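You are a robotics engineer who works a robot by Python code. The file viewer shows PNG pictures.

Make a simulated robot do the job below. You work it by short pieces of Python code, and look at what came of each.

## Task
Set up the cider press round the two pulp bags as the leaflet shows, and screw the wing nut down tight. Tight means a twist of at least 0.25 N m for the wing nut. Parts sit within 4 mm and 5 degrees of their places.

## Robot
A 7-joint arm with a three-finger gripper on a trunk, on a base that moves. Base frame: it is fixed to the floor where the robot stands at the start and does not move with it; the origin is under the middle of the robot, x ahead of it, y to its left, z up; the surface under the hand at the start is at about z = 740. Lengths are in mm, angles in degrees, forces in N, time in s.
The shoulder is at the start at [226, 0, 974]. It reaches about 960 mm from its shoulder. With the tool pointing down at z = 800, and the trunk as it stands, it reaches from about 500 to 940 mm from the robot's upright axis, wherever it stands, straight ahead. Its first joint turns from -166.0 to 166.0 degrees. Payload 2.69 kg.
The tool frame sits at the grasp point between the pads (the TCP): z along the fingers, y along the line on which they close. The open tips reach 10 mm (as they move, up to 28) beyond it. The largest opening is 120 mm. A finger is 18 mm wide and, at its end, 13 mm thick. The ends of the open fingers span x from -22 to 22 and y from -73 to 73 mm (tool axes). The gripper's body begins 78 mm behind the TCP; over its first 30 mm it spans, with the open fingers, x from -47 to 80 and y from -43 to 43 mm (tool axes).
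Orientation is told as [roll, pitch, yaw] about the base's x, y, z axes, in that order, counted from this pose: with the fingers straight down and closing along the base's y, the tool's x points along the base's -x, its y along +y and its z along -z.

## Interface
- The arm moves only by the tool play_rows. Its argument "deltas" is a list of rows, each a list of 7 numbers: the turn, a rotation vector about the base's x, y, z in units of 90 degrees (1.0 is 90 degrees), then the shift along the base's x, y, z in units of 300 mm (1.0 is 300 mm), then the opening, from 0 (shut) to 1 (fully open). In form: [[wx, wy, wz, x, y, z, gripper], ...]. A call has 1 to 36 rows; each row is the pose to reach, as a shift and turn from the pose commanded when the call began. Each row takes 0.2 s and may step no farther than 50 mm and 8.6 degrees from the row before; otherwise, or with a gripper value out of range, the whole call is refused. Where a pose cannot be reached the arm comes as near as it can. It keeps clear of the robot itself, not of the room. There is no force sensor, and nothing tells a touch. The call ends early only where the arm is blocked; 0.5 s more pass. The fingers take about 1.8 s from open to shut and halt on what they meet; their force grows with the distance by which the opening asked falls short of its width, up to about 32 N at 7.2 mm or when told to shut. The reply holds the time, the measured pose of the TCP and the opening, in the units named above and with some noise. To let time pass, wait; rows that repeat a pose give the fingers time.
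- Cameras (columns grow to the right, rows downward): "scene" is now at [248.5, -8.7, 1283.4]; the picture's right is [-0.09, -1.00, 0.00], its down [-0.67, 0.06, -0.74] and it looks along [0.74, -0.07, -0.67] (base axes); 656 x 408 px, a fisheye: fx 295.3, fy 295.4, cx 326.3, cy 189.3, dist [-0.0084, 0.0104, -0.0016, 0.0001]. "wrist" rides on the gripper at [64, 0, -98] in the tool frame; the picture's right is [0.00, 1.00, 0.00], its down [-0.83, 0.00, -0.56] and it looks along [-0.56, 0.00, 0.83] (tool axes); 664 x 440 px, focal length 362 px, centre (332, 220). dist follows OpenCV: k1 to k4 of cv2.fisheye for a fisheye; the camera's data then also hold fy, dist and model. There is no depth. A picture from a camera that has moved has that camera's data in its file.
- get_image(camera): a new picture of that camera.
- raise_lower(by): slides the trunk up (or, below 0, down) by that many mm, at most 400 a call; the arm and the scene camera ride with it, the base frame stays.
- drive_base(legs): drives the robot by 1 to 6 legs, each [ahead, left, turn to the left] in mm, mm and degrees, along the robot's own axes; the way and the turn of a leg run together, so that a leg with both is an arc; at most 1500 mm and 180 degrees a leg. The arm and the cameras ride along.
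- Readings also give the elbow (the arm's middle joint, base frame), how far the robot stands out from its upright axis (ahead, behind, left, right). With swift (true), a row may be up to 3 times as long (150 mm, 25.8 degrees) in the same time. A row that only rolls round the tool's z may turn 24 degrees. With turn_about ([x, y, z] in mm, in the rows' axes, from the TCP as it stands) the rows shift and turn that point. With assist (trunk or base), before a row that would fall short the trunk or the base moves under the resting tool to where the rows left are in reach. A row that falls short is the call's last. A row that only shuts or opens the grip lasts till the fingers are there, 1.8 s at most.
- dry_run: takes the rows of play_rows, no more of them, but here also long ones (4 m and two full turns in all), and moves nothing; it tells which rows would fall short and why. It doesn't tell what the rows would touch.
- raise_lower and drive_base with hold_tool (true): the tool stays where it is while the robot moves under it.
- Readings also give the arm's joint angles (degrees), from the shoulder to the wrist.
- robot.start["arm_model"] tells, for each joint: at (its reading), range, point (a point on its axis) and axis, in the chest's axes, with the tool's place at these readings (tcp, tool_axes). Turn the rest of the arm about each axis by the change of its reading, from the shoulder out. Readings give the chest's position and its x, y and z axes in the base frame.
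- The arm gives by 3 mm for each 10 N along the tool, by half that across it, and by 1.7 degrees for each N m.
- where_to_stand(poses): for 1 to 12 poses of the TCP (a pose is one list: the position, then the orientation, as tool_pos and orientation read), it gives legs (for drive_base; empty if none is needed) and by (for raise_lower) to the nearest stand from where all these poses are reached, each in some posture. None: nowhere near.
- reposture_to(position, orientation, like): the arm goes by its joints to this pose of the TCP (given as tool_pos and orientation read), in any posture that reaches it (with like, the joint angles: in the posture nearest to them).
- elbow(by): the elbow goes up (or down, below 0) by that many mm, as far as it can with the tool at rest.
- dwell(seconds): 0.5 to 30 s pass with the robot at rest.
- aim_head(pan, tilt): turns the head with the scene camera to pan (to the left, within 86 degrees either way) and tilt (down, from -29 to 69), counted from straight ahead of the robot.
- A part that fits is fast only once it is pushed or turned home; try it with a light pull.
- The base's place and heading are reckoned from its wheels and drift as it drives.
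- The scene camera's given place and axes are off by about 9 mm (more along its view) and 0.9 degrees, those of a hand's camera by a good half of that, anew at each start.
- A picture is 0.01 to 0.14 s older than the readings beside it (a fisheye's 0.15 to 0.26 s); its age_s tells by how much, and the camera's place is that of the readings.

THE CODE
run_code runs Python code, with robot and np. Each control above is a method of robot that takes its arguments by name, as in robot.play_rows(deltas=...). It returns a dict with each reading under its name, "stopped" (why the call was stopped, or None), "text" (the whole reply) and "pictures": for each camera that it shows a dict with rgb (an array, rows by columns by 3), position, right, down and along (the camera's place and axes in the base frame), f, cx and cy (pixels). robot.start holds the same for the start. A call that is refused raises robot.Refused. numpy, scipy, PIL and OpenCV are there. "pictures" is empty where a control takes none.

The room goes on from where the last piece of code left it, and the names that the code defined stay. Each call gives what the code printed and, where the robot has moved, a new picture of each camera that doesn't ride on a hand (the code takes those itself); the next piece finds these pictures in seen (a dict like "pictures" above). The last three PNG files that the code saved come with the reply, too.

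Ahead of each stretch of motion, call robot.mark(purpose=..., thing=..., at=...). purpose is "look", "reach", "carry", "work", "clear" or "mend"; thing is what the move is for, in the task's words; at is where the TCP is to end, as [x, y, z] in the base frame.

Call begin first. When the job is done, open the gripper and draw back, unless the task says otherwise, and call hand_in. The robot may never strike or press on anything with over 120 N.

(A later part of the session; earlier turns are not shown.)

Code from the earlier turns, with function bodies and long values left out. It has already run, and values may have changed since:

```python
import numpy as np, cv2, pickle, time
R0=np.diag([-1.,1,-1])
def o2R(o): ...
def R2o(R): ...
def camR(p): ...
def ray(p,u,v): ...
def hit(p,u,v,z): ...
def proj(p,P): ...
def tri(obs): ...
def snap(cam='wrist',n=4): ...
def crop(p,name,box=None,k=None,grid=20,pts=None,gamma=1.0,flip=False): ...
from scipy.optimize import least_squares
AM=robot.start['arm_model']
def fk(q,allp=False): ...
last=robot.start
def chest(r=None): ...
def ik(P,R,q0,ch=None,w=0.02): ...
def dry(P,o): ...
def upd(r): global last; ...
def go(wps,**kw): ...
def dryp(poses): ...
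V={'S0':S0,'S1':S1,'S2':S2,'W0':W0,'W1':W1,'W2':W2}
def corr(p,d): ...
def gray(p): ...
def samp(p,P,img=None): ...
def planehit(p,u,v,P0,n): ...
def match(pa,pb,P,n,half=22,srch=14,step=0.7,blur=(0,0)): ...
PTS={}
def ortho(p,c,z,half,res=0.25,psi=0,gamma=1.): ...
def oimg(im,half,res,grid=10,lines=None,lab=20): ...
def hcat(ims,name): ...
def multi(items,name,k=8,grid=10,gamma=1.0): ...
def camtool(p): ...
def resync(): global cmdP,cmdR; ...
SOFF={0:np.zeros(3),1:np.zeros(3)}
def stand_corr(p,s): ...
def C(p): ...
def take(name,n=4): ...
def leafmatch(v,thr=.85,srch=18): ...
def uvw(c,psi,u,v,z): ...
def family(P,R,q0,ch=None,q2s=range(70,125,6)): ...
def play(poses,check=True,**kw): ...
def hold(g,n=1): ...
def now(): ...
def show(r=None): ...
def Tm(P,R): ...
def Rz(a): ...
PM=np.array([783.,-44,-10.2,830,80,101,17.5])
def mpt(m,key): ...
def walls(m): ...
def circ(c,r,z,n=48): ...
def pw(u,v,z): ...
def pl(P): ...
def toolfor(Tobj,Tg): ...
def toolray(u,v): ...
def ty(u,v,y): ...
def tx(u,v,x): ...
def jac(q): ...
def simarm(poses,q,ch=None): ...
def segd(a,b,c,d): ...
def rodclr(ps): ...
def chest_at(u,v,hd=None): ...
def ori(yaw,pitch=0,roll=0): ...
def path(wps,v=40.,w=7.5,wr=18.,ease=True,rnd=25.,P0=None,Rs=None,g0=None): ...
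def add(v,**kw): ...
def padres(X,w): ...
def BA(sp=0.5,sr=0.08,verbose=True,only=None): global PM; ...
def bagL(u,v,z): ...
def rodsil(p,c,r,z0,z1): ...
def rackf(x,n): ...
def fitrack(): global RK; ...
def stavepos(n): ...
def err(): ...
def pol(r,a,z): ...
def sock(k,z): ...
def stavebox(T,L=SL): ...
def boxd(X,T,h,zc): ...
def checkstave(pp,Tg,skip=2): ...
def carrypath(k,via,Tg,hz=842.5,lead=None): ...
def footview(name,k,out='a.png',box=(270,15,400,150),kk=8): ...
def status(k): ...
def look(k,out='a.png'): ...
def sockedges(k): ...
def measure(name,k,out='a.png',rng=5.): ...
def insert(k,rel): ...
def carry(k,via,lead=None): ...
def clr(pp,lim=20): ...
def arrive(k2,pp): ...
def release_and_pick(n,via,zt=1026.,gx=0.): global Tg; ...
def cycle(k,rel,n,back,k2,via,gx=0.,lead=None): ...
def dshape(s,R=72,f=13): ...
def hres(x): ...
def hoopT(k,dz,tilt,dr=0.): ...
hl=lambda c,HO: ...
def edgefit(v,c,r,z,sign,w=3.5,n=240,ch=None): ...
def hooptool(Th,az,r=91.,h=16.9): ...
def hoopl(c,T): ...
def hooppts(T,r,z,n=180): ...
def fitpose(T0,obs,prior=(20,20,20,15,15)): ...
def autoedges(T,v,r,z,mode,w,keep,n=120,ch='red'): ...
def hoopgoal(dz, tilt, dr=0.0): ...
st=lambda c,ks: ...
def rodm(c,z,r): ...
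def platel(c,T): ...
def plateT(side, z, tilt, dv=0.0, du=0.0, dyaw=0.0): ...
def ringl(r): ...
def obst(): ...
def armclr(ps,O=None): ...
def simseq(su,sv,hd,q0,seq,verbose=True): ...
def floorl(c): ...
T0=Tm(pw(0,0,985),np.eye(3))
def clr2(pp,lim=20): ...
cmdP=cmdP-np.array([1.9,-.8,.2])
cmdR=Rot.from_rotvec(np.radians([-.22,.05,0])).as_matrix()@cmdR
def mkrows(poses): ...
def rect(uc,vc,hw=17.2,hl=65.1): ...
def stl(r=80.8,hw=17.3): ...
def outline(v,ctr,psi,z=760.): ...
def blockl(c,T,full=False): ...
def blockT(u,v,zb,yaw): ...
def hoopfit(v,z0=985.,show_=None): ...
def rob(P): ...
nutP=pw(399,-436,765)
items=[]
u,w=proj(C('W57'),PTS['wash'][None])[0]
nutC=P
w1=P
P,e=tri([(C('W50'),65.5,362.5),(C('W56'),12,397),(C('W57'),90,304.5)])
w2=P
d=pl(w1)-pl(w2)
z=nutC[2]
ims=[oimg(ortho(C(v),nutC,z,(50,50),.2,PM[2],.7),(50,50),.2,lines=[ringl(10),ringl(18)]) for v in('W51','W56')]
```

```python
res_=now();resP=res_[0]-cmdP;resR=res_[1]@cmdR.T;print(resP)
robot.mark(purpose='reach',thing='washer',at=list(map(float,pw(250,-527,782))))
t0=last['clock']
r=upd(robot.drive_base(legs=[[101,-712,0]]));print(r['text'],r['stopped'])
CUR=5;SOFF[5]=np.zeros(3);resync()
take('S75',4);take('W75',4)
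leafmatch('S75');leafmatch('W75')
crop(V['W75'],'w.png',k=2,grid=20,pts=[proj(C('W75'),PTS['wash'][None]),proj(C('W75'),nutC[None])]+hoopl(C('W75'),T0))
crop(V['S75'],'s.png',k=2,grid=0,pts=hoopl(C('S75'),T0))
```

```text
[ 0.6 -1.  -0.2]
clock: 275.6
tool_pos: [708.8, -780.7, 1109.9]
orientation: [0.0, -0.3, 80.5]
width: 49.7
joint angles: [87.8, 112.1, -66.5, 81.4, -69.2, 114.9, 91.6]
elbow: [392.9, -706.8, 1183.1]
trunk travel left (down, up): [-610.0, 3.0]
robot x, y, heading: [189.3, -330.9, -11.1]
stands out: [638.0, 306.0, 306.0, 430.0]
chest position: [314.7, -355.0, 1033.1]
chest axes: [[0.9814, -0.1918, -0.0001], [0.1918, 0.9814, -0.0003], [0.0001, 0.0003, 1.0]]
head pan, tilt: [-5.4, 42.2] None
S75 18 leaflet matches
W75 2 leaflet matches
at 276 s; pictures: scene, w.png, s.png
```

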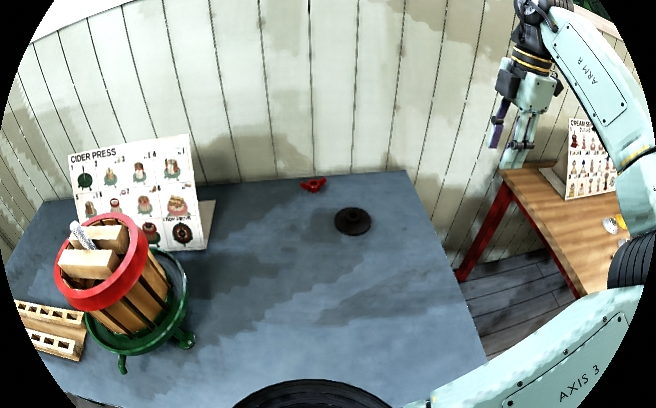

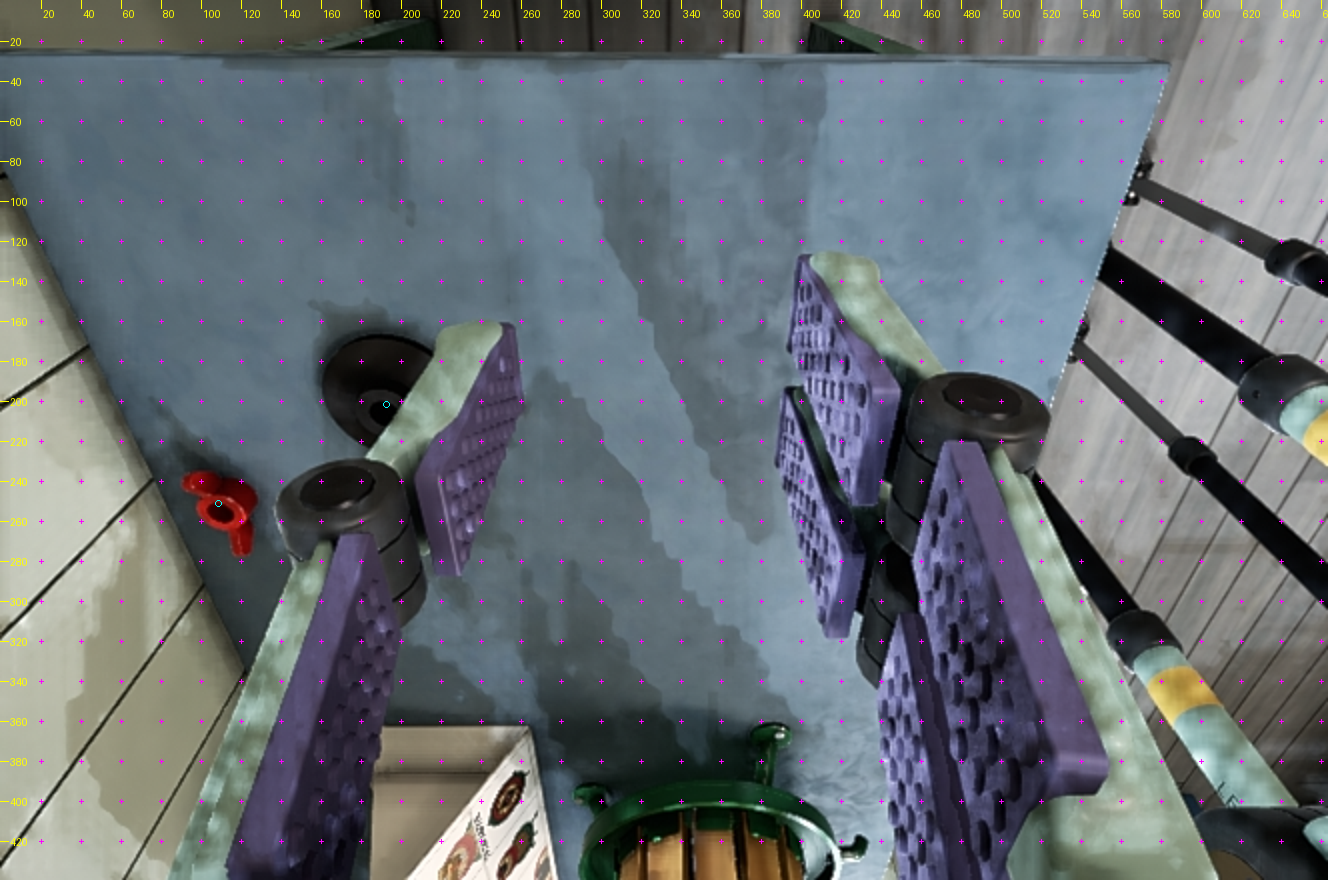

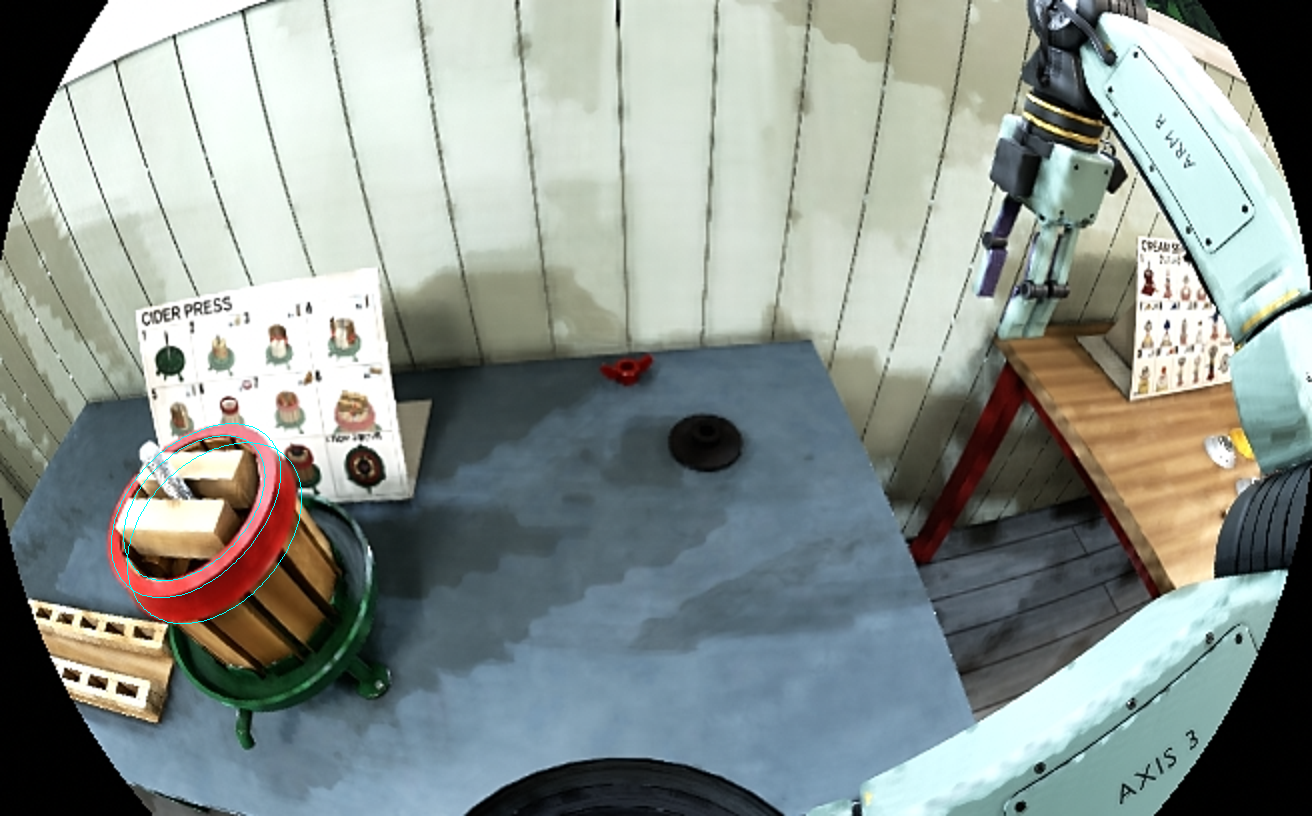

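```python
cmdP=cmdP-resP;cmdR=resR.T@cmdR
multi([(V['W75'],(85,230,135,285),None,7),(V['W75'],(155,160,225,230),None,6)],'a.png',gamma=.5)
multi([(V['S75'],(295,170,335,200),None,12),(V['S75'],(328,200,378,242),None,12)],'b.png',gamma=.5)
```

```text
at 276 s; pictures: a.png, b.png
```

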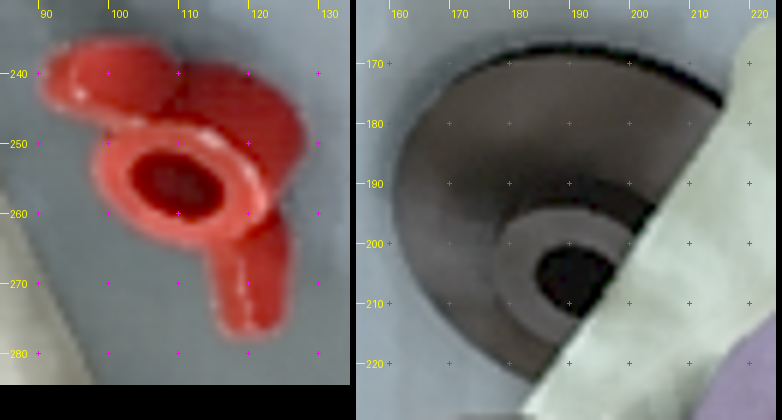

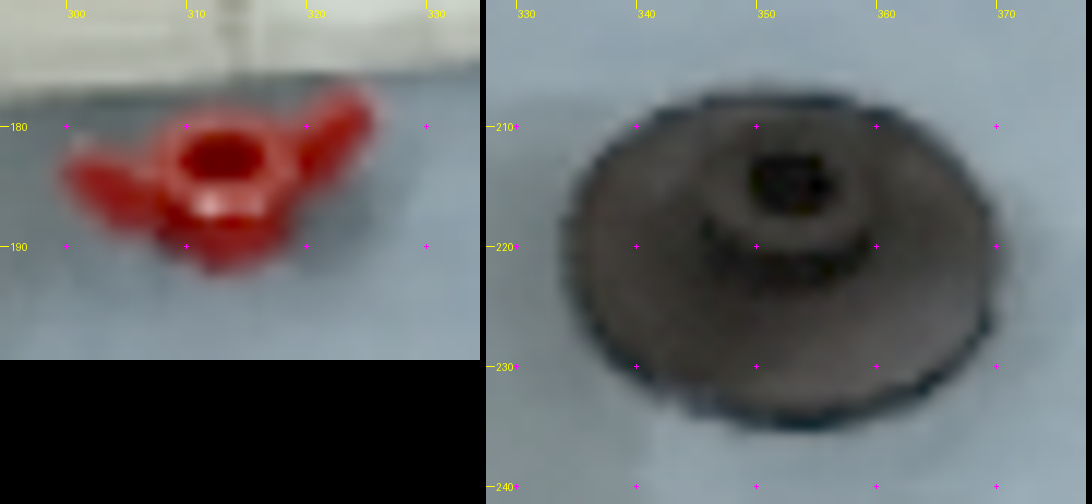

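```python
add('W75',nut=(109.9,255.9),wash=(191.3,206.3));add('S75',nut=(313,182.7),wash=(352.7,214.7))
add('W51',nut=(4,249.3));add('W50',nut=(90.2,353));add('W56',nut=(39.7,387.4));add('W57',nut=(110.3,298.5),wash=(12.7,229.6))
for v in('W50','W56','W57'): leafmatch(v)
BA(sp=.6,sr=.09,only=['W75','S75','W57','W56','W50','W51'])
T0=Tm(pw(0,0,985),np.eye(3));O=obst()
wc=pl(PTS['wash']);nc=pl(PTS['nut']);print(wc,nc,pl(np.array(last['chest position'])+Rz(-11.06)@[100,0,0]))
pp=path([(pw(205,-580,965),ori(-215),66/120),(pw(wc[0],wc[1],835),ori(-185),70/120,32)],v=42,w=8.2,wr=8.2,rnd=40)
clr2(pp);print(dryp(pp))
```

```text
W50 9 leaflet matches
W56 0 leaflet matches
W57 9 leaflet matches
W [2.04, -1.66, 1.89, 0.13, 0.16, 0.12] [0.23, 0.6, 0.84, 0.05, 0.05, 0.05]
S [5.66, 2.37, 3.69, 0.66, -0.37, 0.1] [0.9, 1.46, 0.92, 0.1, 0.07, 0.06]
{0: [2.37, 2.58, -0.09], 1: [3.39, -2.13, -0.26], 2: [-0.0, 5.4, -0.12], 3: [0.25, 4.23, -0.1], 4: [2.62, 6.04, 0.24], 5: [0.0, 0.0, 0.0]} [1.27, 1.19, 0.11, 1.23, 1.09, 0.11, 1.28, 1.17, 0.12, 1.24, 1.17, 0.11, 1.71, 1.49, 0.15]
PM [778.91, -48.21, -9.76, 835.31, 77.95, 98.23, 17.27] [1.25, 1.14, 0.12, 1.04, 0.12, 0.14, 0.04]
S75  n20 rms 0.07 max 0.18 L4 [0.13, -0.08, -0.17, 0.03, 0.01, 0.01]
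W50  n10 rms 0.06 max 0.15 L0 [0.06, 0.31, -0.15, -0.08, -0.0, 0.03]
W51  n1 rms 0.05 max 0.06 nut [0.31, -0.12, 0.29, 0.01, 0.05, 0.01]
W56  n1 rms 0.05 max 0.07 nut [-0.14, -0.04, -0.1, -0.0, -0.04, 0.02]
W57  n11 rms 0.07 max 0.19 L3 [-0.22, -0.19, -0.23, 0.06, -0.0, 0.04]
W75  n4 rms 0.11 max 0.22 L20 [-0.08, 0.04, 0.09, 0.03, -0.03, -0.0]
[ 250.1 -527.   767.2] [ 398.8 -432.8  764.3] [-305.5 -383.3 1033.1]
rows 13 end q [ 56.1  90.6 -85.2  85.9 -89.7  94.8  33.6] err 0.1 clr 312 elbow [-260.  -711.8 1177.5]
every row is in reach
at 276 s; pictures: scene
```

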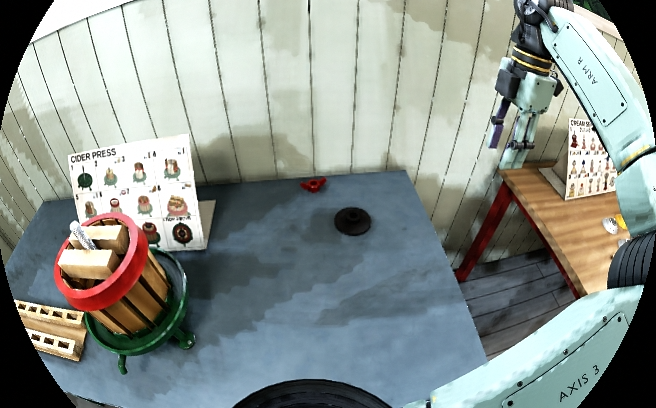

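```python
print('wall',pl(hit(C('W58'),530,165,0)),pl(hit(C('W58'),575,165,0)),pl(hit(C('S75'),480,265,0)),'table back',pl(hit(C('W75'),75,240,740)))
robot.mark(purpose='reach',thing='washer',at=list(map(float,pw(wc[0],wc[1],782))))
r=play(pp);show(r)
take('W76',4);c=C('W76')
crop(V['W76'],'w.png',k=2,grid=20,gamma=.5)
oimg(ortho(c,PTS['wash'],wc[2],(60,60),.12,PM[2]-185,.45),(60,60),.12,lines=[ringl(10),ringl(20.5)]).save('a.png')
```

```text
wall [ 466.2 1219.6    0. ] [ 466.7 1386.5    0. ] [  457.1 -1374.3     0. ] table back [ 462.4 -445.7  740. ]
t 278.7 w 69.8 q [56.1, 93.8, -88.8, 85.6, -86.0, 91.9, 33.3] chest z 1032.6 stop None
   cmd [ 936. -610.  835.] [  0.    0.  165.2] | cam-cmd [ 0.9 -0.3 -2.1] [0.14, 0.48, 0.24] | read-cmd [ 0.8 -1.6 -2.7]
at 279 s; pictures: scene, w.png, a.png
```

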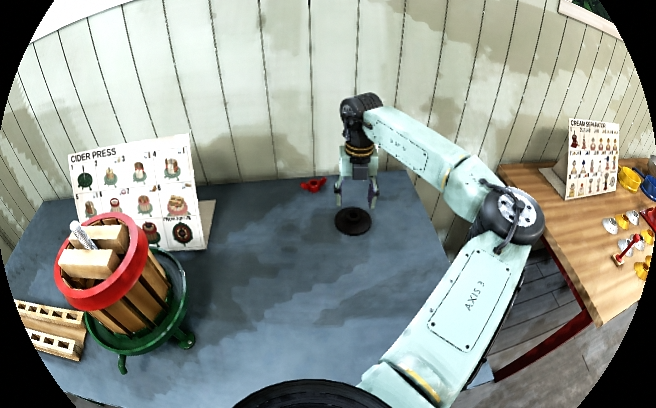

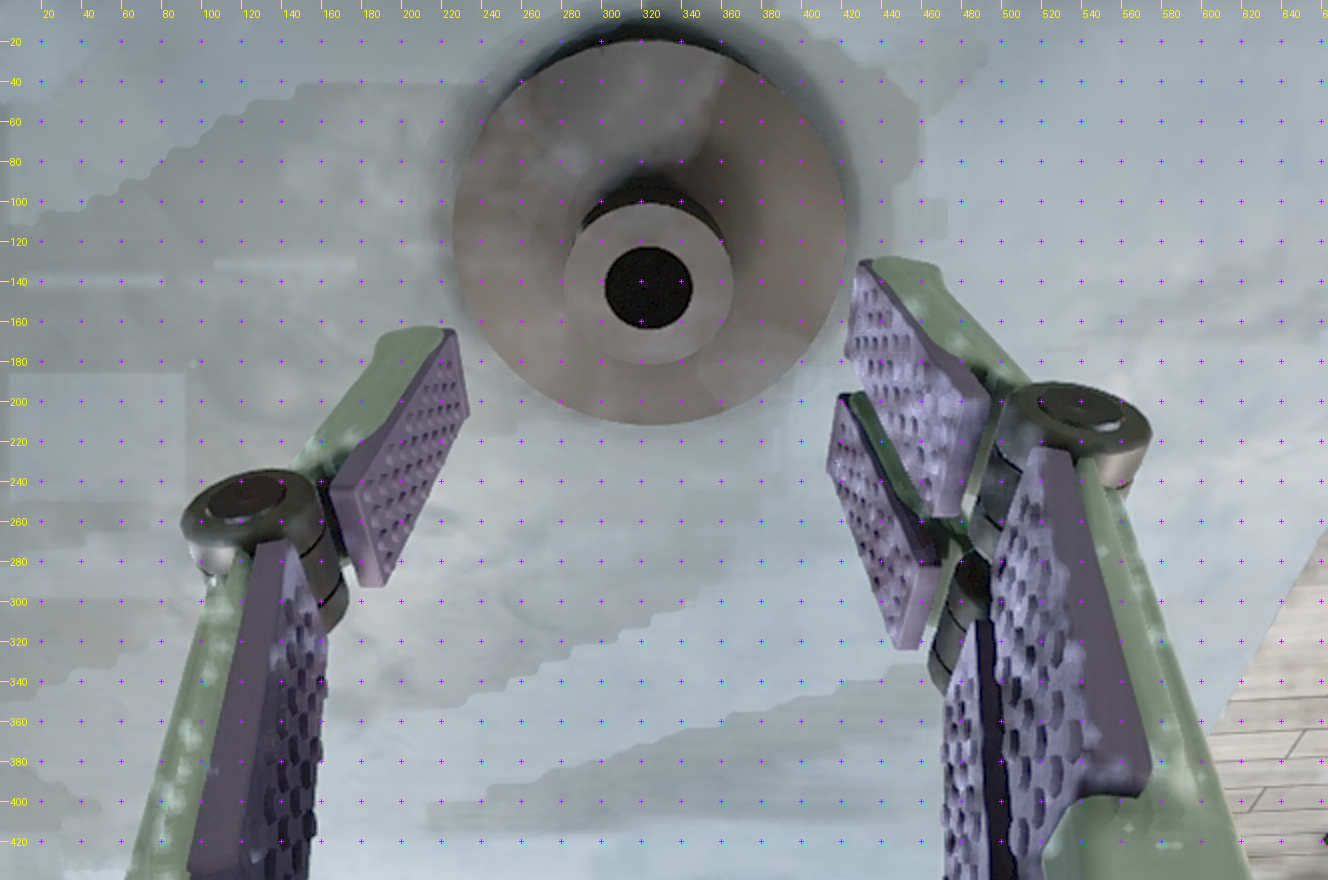

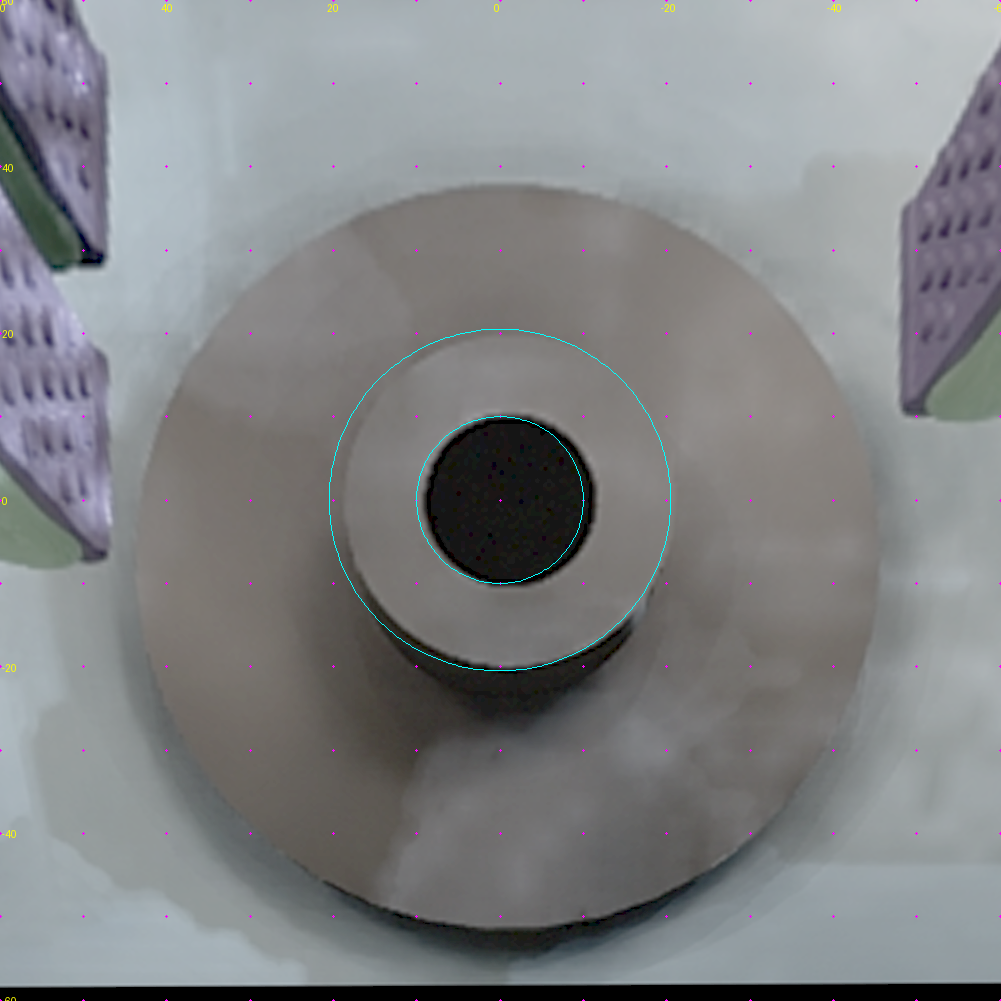

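```python
Pc,Rc=camtool(V['W76'])
wctr=PTS['wash']+Rz(PM[2]-185)@[.1,-1.2,0]
goal=cmdP+(wctr+[0,0,16.3]-Pc);print(goal-cmdP)
robot.mark(purpose='reach',thing='washer',at=list(map(float,goal)))
pp=path([(goal,ori(-185),54/120)],v=16);clr2(pp)
r=play(pp+[(goal,ori(-185),0)]);show(r)
take('W77',4)
def ringsl(c,T,rz): return [proj(c,hooppts(T,r,z,90)) for r,z in rz]
WR=((10.1,0),(19.7,0),(50,-20.5))
Tgw=Tm(np.array([0,0,16.3]),R0.T)
crop(V['W77'],'w.png',(180,40,480,320),k=4,grid=20,gamma=.5,pts=ringsl(C('W77'),Tm(*camtool(V['W77']))@Tgw,WR))
```

```text
[ -0.7   1.5 -49.3]
rows 5 end q [ 56.3  90.3 -92.   86.5 -89.6  88.   33.9] err 0.1 clr 313 elbow [ -83.  -668.  1054.5]
t 280.9 w 38.7 q [56.2, 90.3, -92.3, 86.3, -89.5, 87.8, 33.7] chest z 1032.6 stop None
   cmd [ 935.3 -608.5  785.7] [  0.    0.  165.2] | cam-cmd [ 1.5 -0.6 -2.7] [0.13, 0.06, 0.37] | read-cmd [ 1.6 -1.1 -2.8]
at 281 s; pictures: scene, w.png
```

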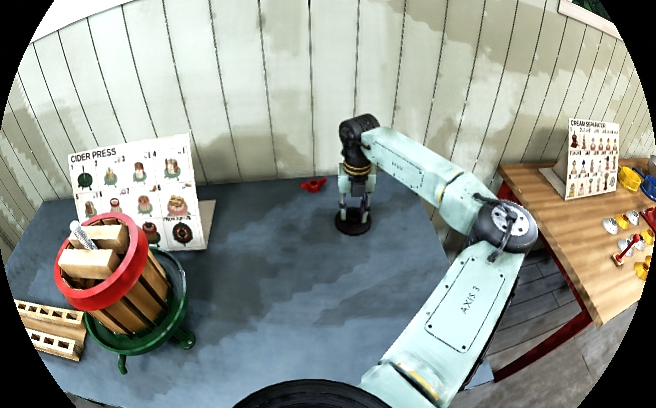

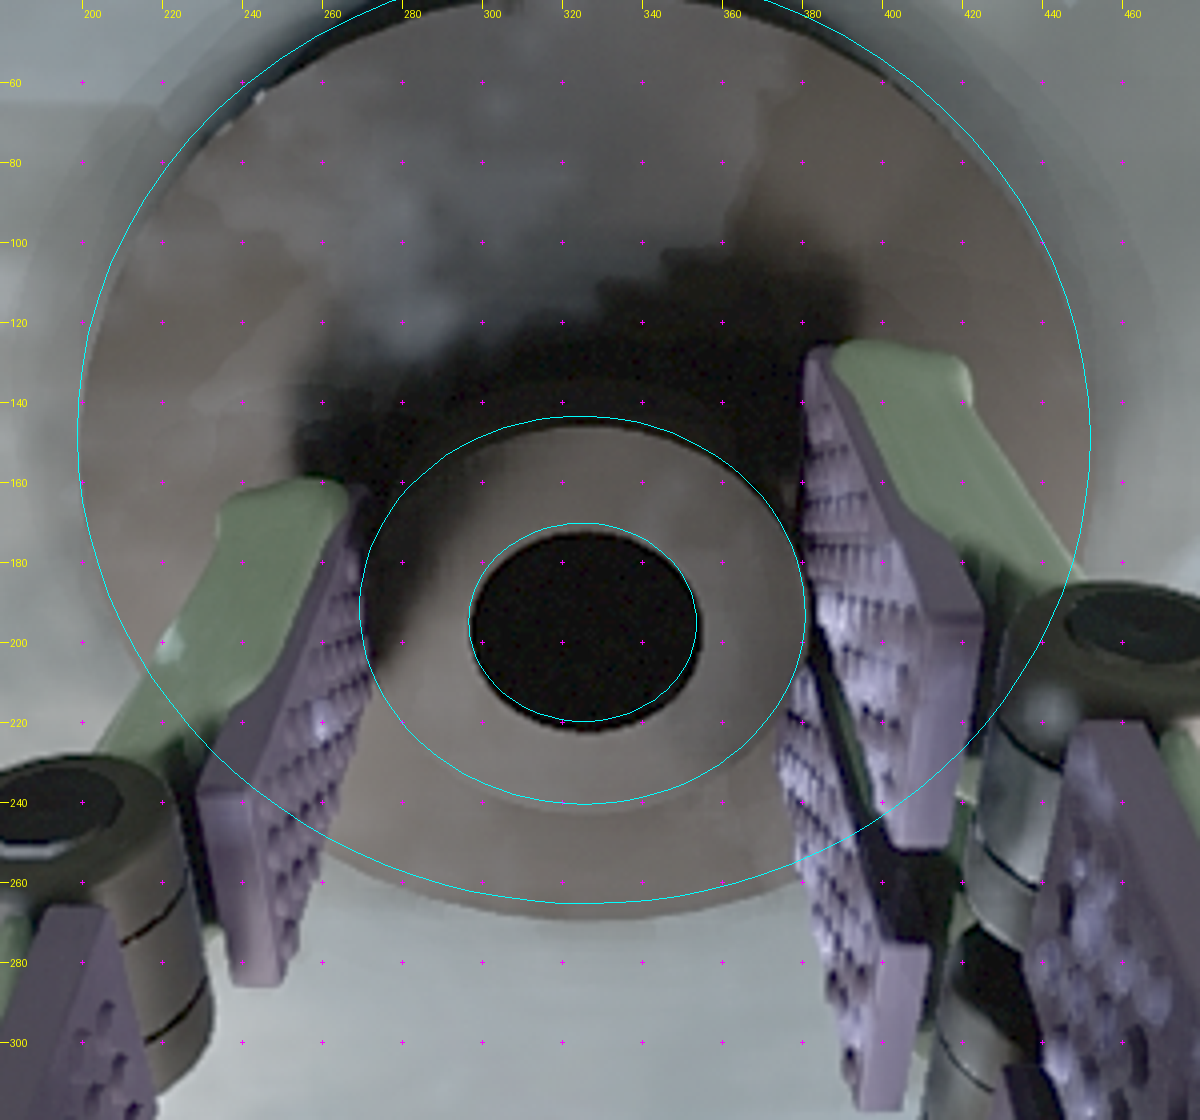

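```python
HF={};items=[]
for v in('W50','W53','W57','W61','W63','W69','W73','W74'):
    x=np.array([0,0,985.]);HF[v]=hoopfit(v);c=C(v);q=proj(c,pw(HF[v][0],HF[v][1],HF[v][2]+73)[None])[0]
    items.append((V[v],(q[0]-36,q[1]-32,q[0]+36,q[1]+32),[proj(c,circ(pw(HF[v][0],HF[v][1],0)[:2],7.3,HF[v][2]+73,60))],5))
multi(items[:4],'a.png',gamma=1.8);multi(items[4:],'b.png',gamma=1.8)
```

```text
W50 hoop [-0.19, 0.03, 985.18] n 41 mad 0.15
W53 hoop [0.55, -0.38, 985.19] n 51 mad 0.17
W57 hoop [0.55, 0.11, 986.15] n 53 mad 0.20
W61 hoop [1.5, 0.67, 984.65] n 46 mad 0.18
W63 hoop [1.05, 0.59, 984.94] n 56 mad 0.17
W69 hoop [1.55, 0.36, 985.68] n 75 mad 0.14
W73 hoop [-0.15, -0.63, 984.15] n 79 mad 0.15
W74 hoop [0.99, 0.06, 986.13] n 67 mad 0.23
at 281 s; pictures: a.png, b.png
```

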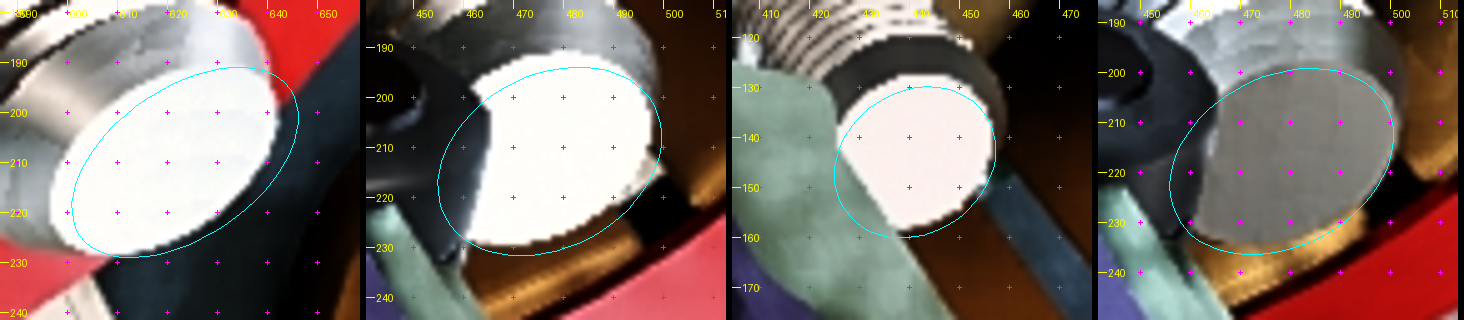

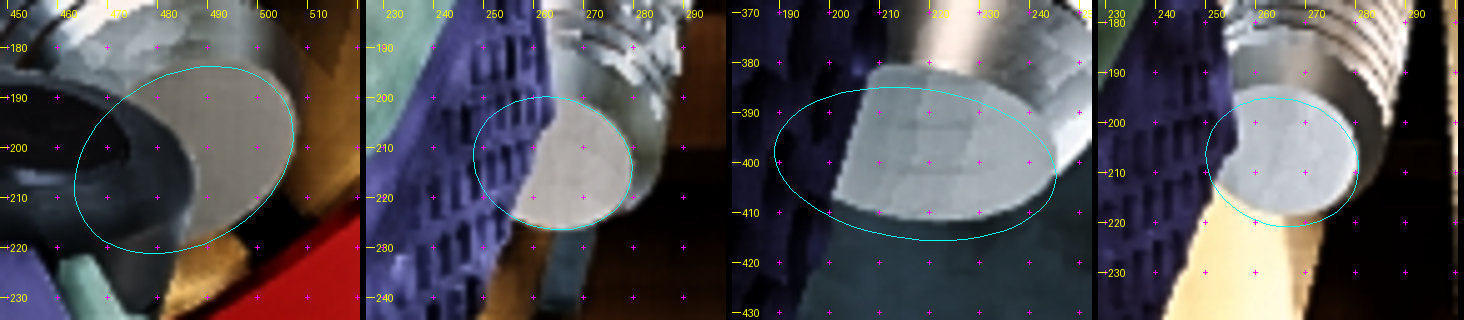

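```python
DP={'W50':(-4.3,-1.3),'W53':(-2.2,-2.6),'W57':(-.6,-2.),'W61':(0,-.5),'W63':(.3,-.3),'W69':(.2,0),'W73':(0.,-4.1),'W74':(-.5,-2.4)}
def rs(x):
    r=[]
    for v,d in DP.items():
        h=HF[v];r+=list(proj(C(v),pw(*(h+x))[None])[0]-proj(C(v),pw(*(h+[0,0,73]))[None])[0]-d)
    return r
s=least_squares(rs,[0,0,73.]);print(np.round(s.x,2),np.round(s.fun,1));RODOFF=s.x
Tgw=Tm(np.array([-.9,.35,16.2]),R0.T)
Pa,Ra=toolfor(Tm(pw(0,0,1057+27+11),Rz(PM[2]-185)),Tgw);print(pl(Pa))
Pf=Pa+[0,0,-66]
robot.mark(purpose='carry',thing='washer',at=list(map(float,Pf)))
pp=path([(cmdP+[0,0,35],None,0,22),(pw(215,-465,940),None,0),(pw(75,-190,1118),None,0),(pw(18,-50,1120),None,0,30),(Pa,Ra,0,16)],v=42,rnd=35)
clr2(pp);r=play(pp);show(r)
take('W78',4);take('S78',4)
c=C('W78');T=Tm(*camtool(V['W78']))@Tgw;hx=hoopfit('W78');print(pl(T[:3,3])-hx-RODOFF,R2o(camtool(V['W78'])[1]))
crop(V['W78'],'w.png',k=2,grid=0,gamma=.6,pts=ringsl(c,T,WR)+hoopl(c,Tm(pw(*hx),np.eye(3)))[:2]+[proj(c,circ(pw(*(hx+RODOFF))[:2],7.3,hx[2]+RODOFF[2],60))])
crop(V['S78'],'s.png',(20,140,180,320),k=5,grid=0,gamma=.7,pts=ringsl(C('S78'),T,WR))
```

```text
[-0.1 -0.5 72.1] [ 1.  -0.3 -0.3  0.9 -1.   1.   0.4 -0.6  0.  -0.7 -0.1 -0.1  1.1 -0.2  1.   0.5]
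[   0.9    0.3 1111.2]
rows 24 end q [ -2.1 123.9 -77.2  83.8 -56.5 104.1  97.8] err 0.0 clr 206 elbow [ -11.7 -345.2 1240.1]
t 286.0 w 38.7 q [-2.8, 120.7, -74.3, 84.1, -59.6, 106.5, 99.5] chest z 1032.9 stop None
   cmd [ 779.9  -48.1 1111.2] [  0.    0.  165.2] | cam-cmd [ 2.1 -2.7 -1. ] [-0.02, 0.02, 0.36] | read-cmd [ 1.6 -1.3 -3.4]
W78 hoop [0.96, -0.99, 985.45] n 43 mad 0.19
[ 1.7 -0.8 36.4] [  0.   -0.  165.6]
at 286 s; pictures: scene, w.png, s.png
```

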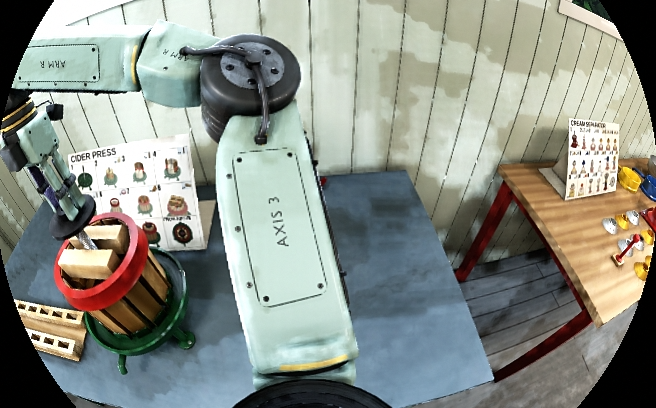

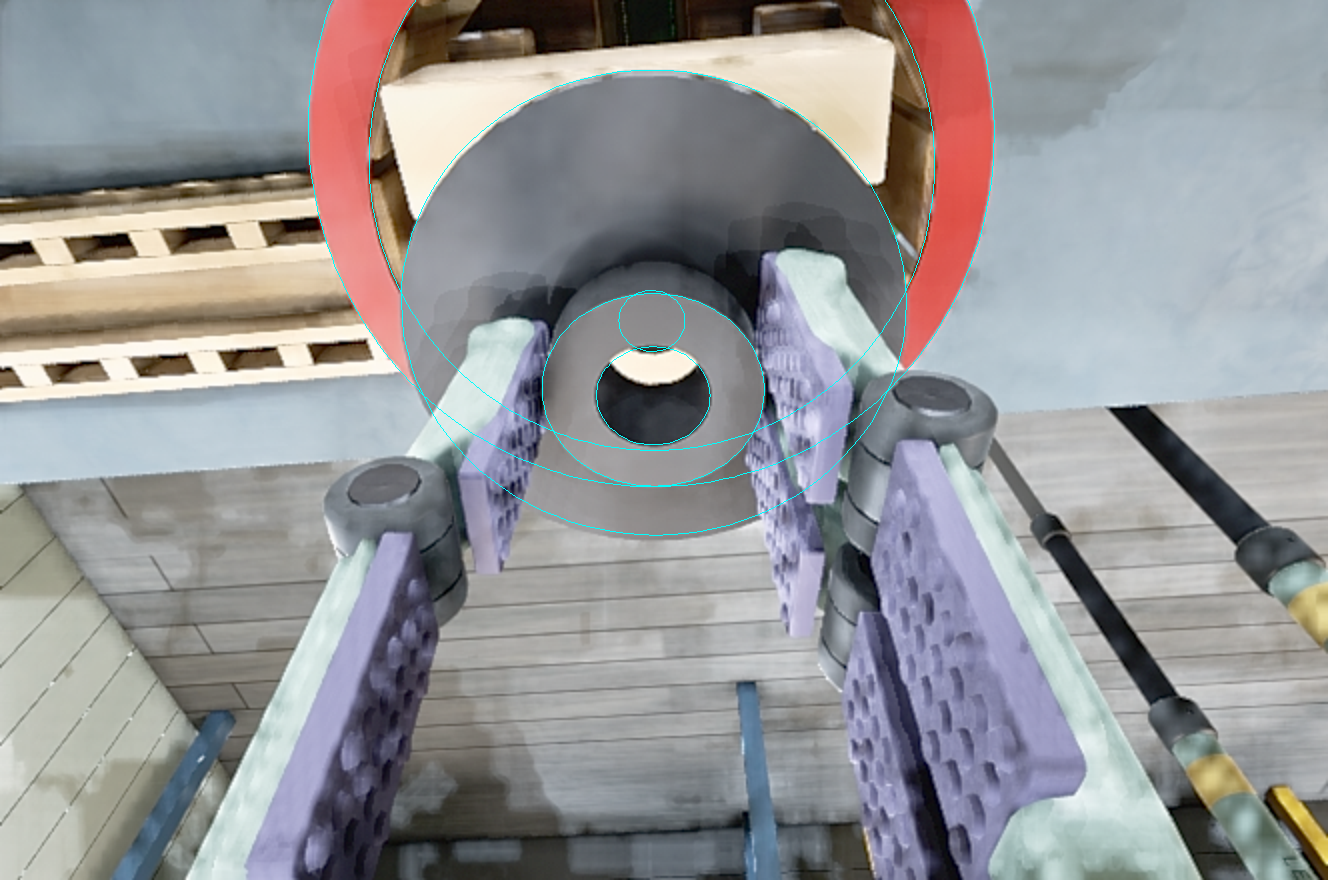

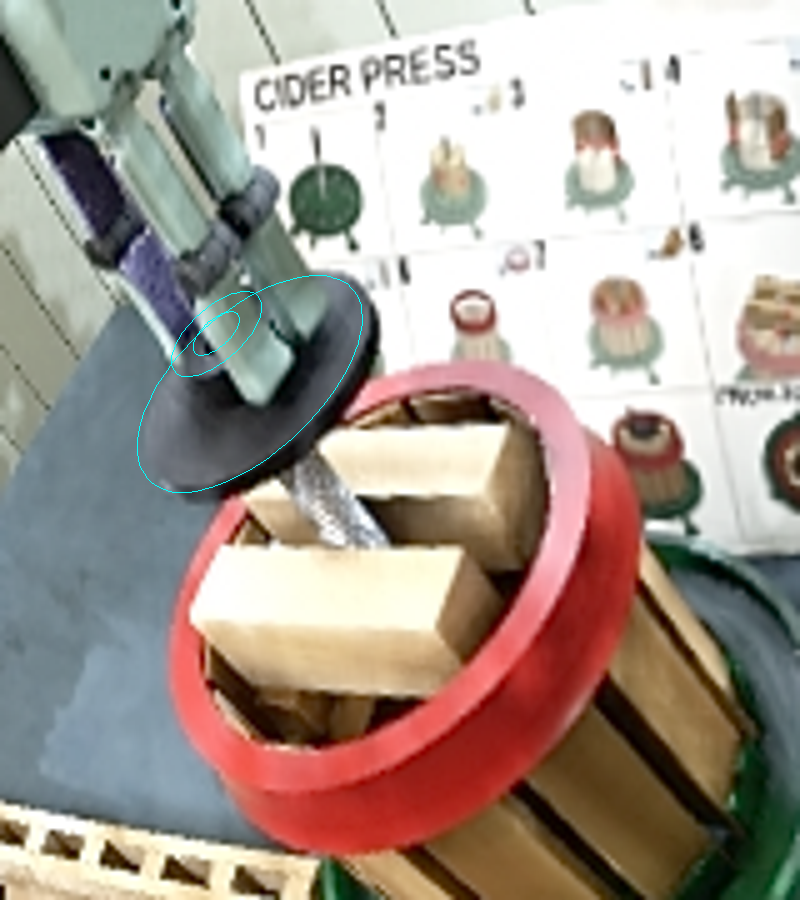

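```python
oimg(ortho(c,pw(hx[0],hx[1],0),hx[2]+17,(70,100),.16,PM[2],1.3),(70,100),.16,lines=[rect(28.5,0),rect(-28.1,-1.4)]).save('a.png')
c2=C('W74');h2=HF['W74']
oimg(ortho(c2,pw(h2[0],h2[1],0),h2[2]+17,(70,100),.16,PM[2],1.3),(70,100),.16,lines=[rect(28.5,0),rect(-28.1,-1.4)]).save('b.png')
```

```text
at 286 s; pictures: a.png, b.png
```

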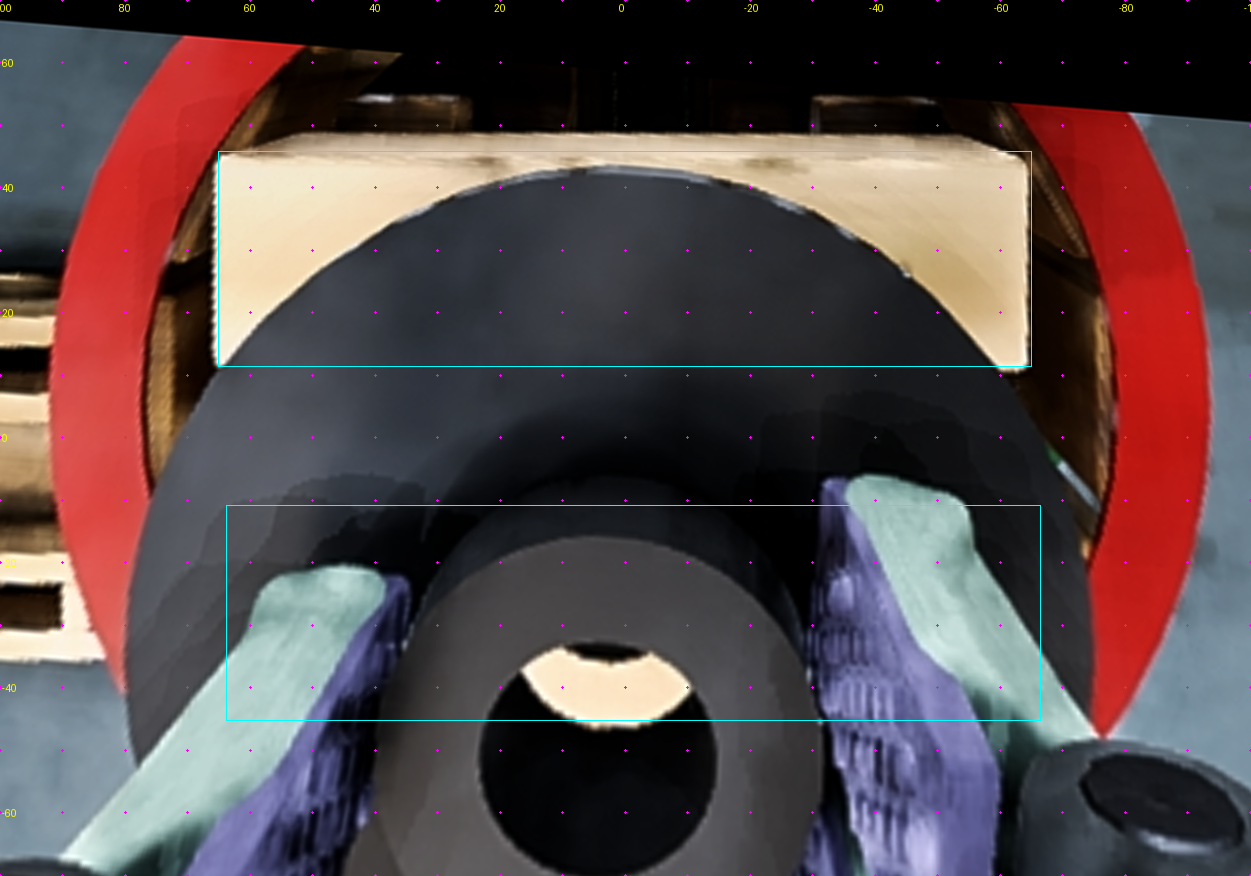

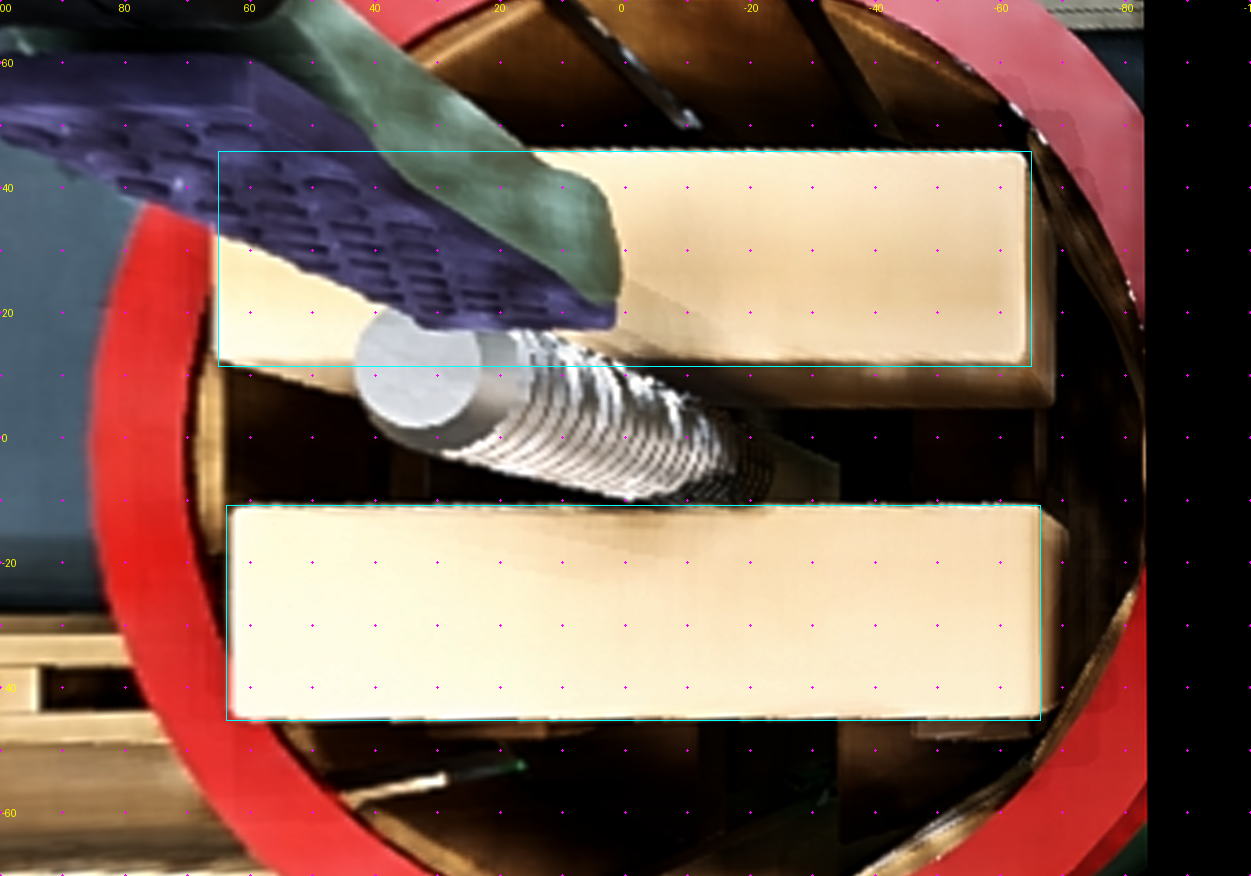

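```python
d=Rz(PM[2])@[-2.0,.7,0];rel0=pl(T[:3,3])-hx-RODOFF
P1=cmdP+d+[0,0,-6];P2=cmdP+d+[0,0,-23]
robot.mark(purpose='carry',thing='washer',at=list(map(float,cmdP+d+[0,0,-65])))
pp=path([(P1,None,0,4),(P2,None,0,4.5)],v=5,rnd=2)
r=play(pp);show(r)
take('W79',4)
c=C('W79');T=Tm(*camtool(V['W79']))@Tgw;hx=hoopfit('W79');print(pl(T[:3,3])-hx-RODOFF)
crop(V['W79'],'w.png',k=2,grid=0,gamma=.6,pts=ringsl(c,T,WR)+hoopl(c,Tm(pw(*hx),np.eye(3)))[:2]+[proj(c,circ(pw(*(hx+RODOFF))[:2],7.3,hx[2]+RODOFF[2],60))])
```

```text
t 287.8 w 38.7 q [-2.4, 118.5, -74.5, 87.3, -61.1, 104.8, 101.2] chest z 1033.1 stop None
   cmd [ 778.   -47.1 1088.2] [  0.    0.  165.2] | cam-cmd [ 1.6 -0.7 -0.2] [-0.0, 0.06, 0.29] | read-cmd [ 1.8 -0.  -1.7]
W79 hoop [-0.01, 0.42, 985.94] n 44 mad 0.15
[-0.1  0.3 13.7]
at 288 s; pictures: scene, w.png
```

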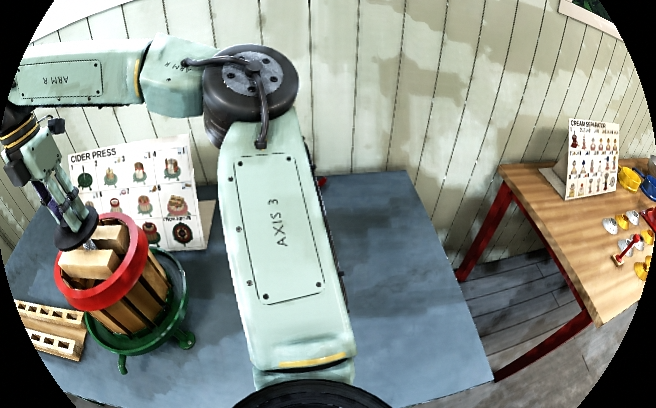

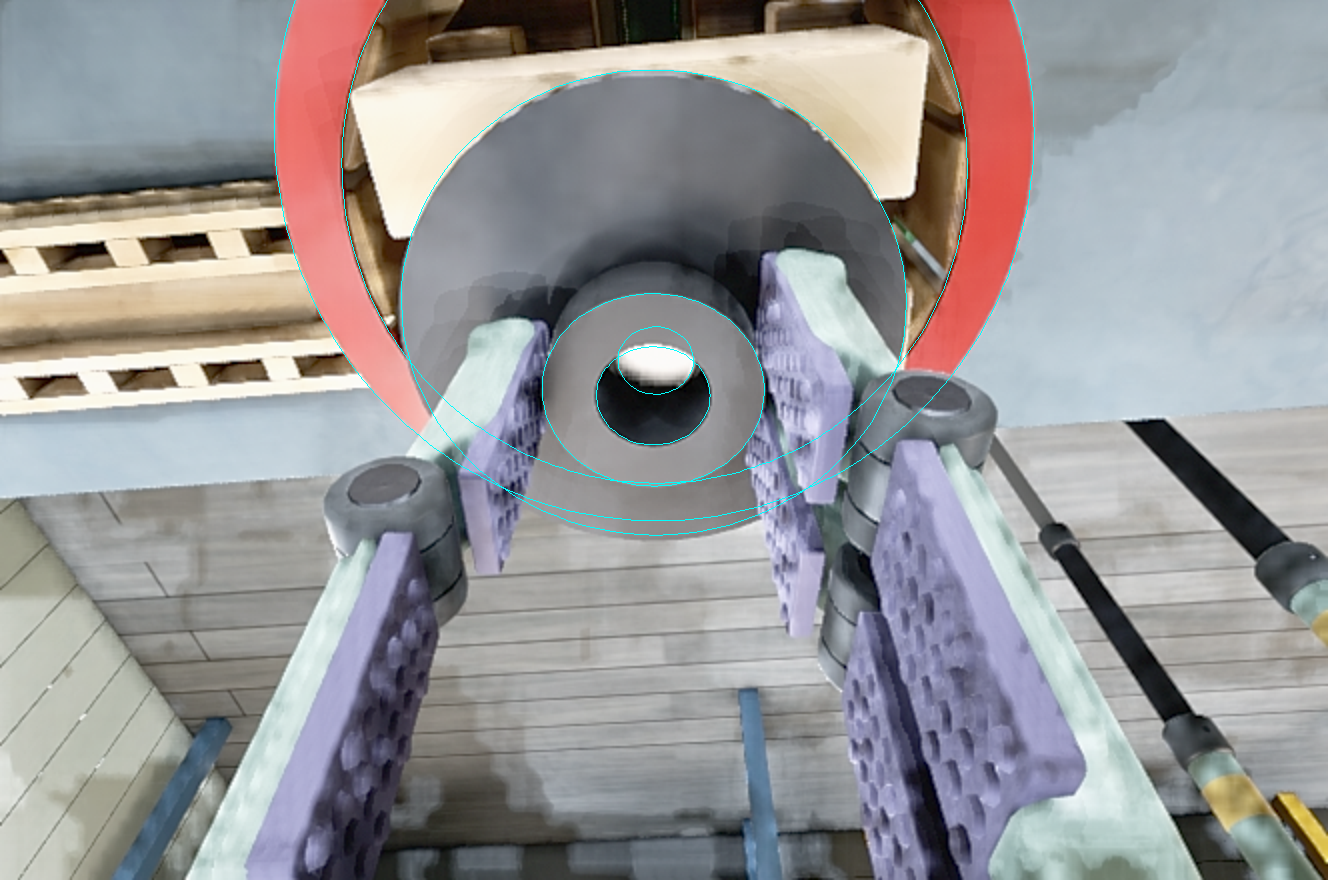

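```python
P3=cmdP+[0,0,-43]
r=play(path([(P3+[0,0,7],None,0,8),(P3,None,0,3.5)],v=8,rnd=2));show(r)
take('W80',4)
c=C('W80');T=Tm(*camtool(V['W80']))@Tgw;hx=hoopfit('W80');print(pl(T[:3,3])-hx-RODOFF)
crop(V['W80'],'w.png',k=2,grid=0,gamma=.6,pts=ringsl(c,T,WR)+hoopl(c,Tm(pw(*hx),np.eye(3)))[:2]+[proj(c,circ(pw(*(hx+RODOFF))[:2],7.3,hx[2]+RODOFF[2],60))])
```

```text
t 289.4 w 38.7 q [-1.2, 115.8, -76.8, 92.2, -63.1, 100.9, 102.8] chest z 1033.3 stop None
   cmd [ 778.   -47.1 1045.2] [  0.    0.  165.2] | cam-cmd [ 1.5 -0.6  1.9] [0.02, 0.05, 0.15] | read-cmd [ 1.1 -0.3 -0.1]
W80 hoop [-0.25, 0.58, 985.39] n 61 mad 0.22
[ -0.1   0.3 -26.7]
at 289 s; pictures: scene, w.png
```

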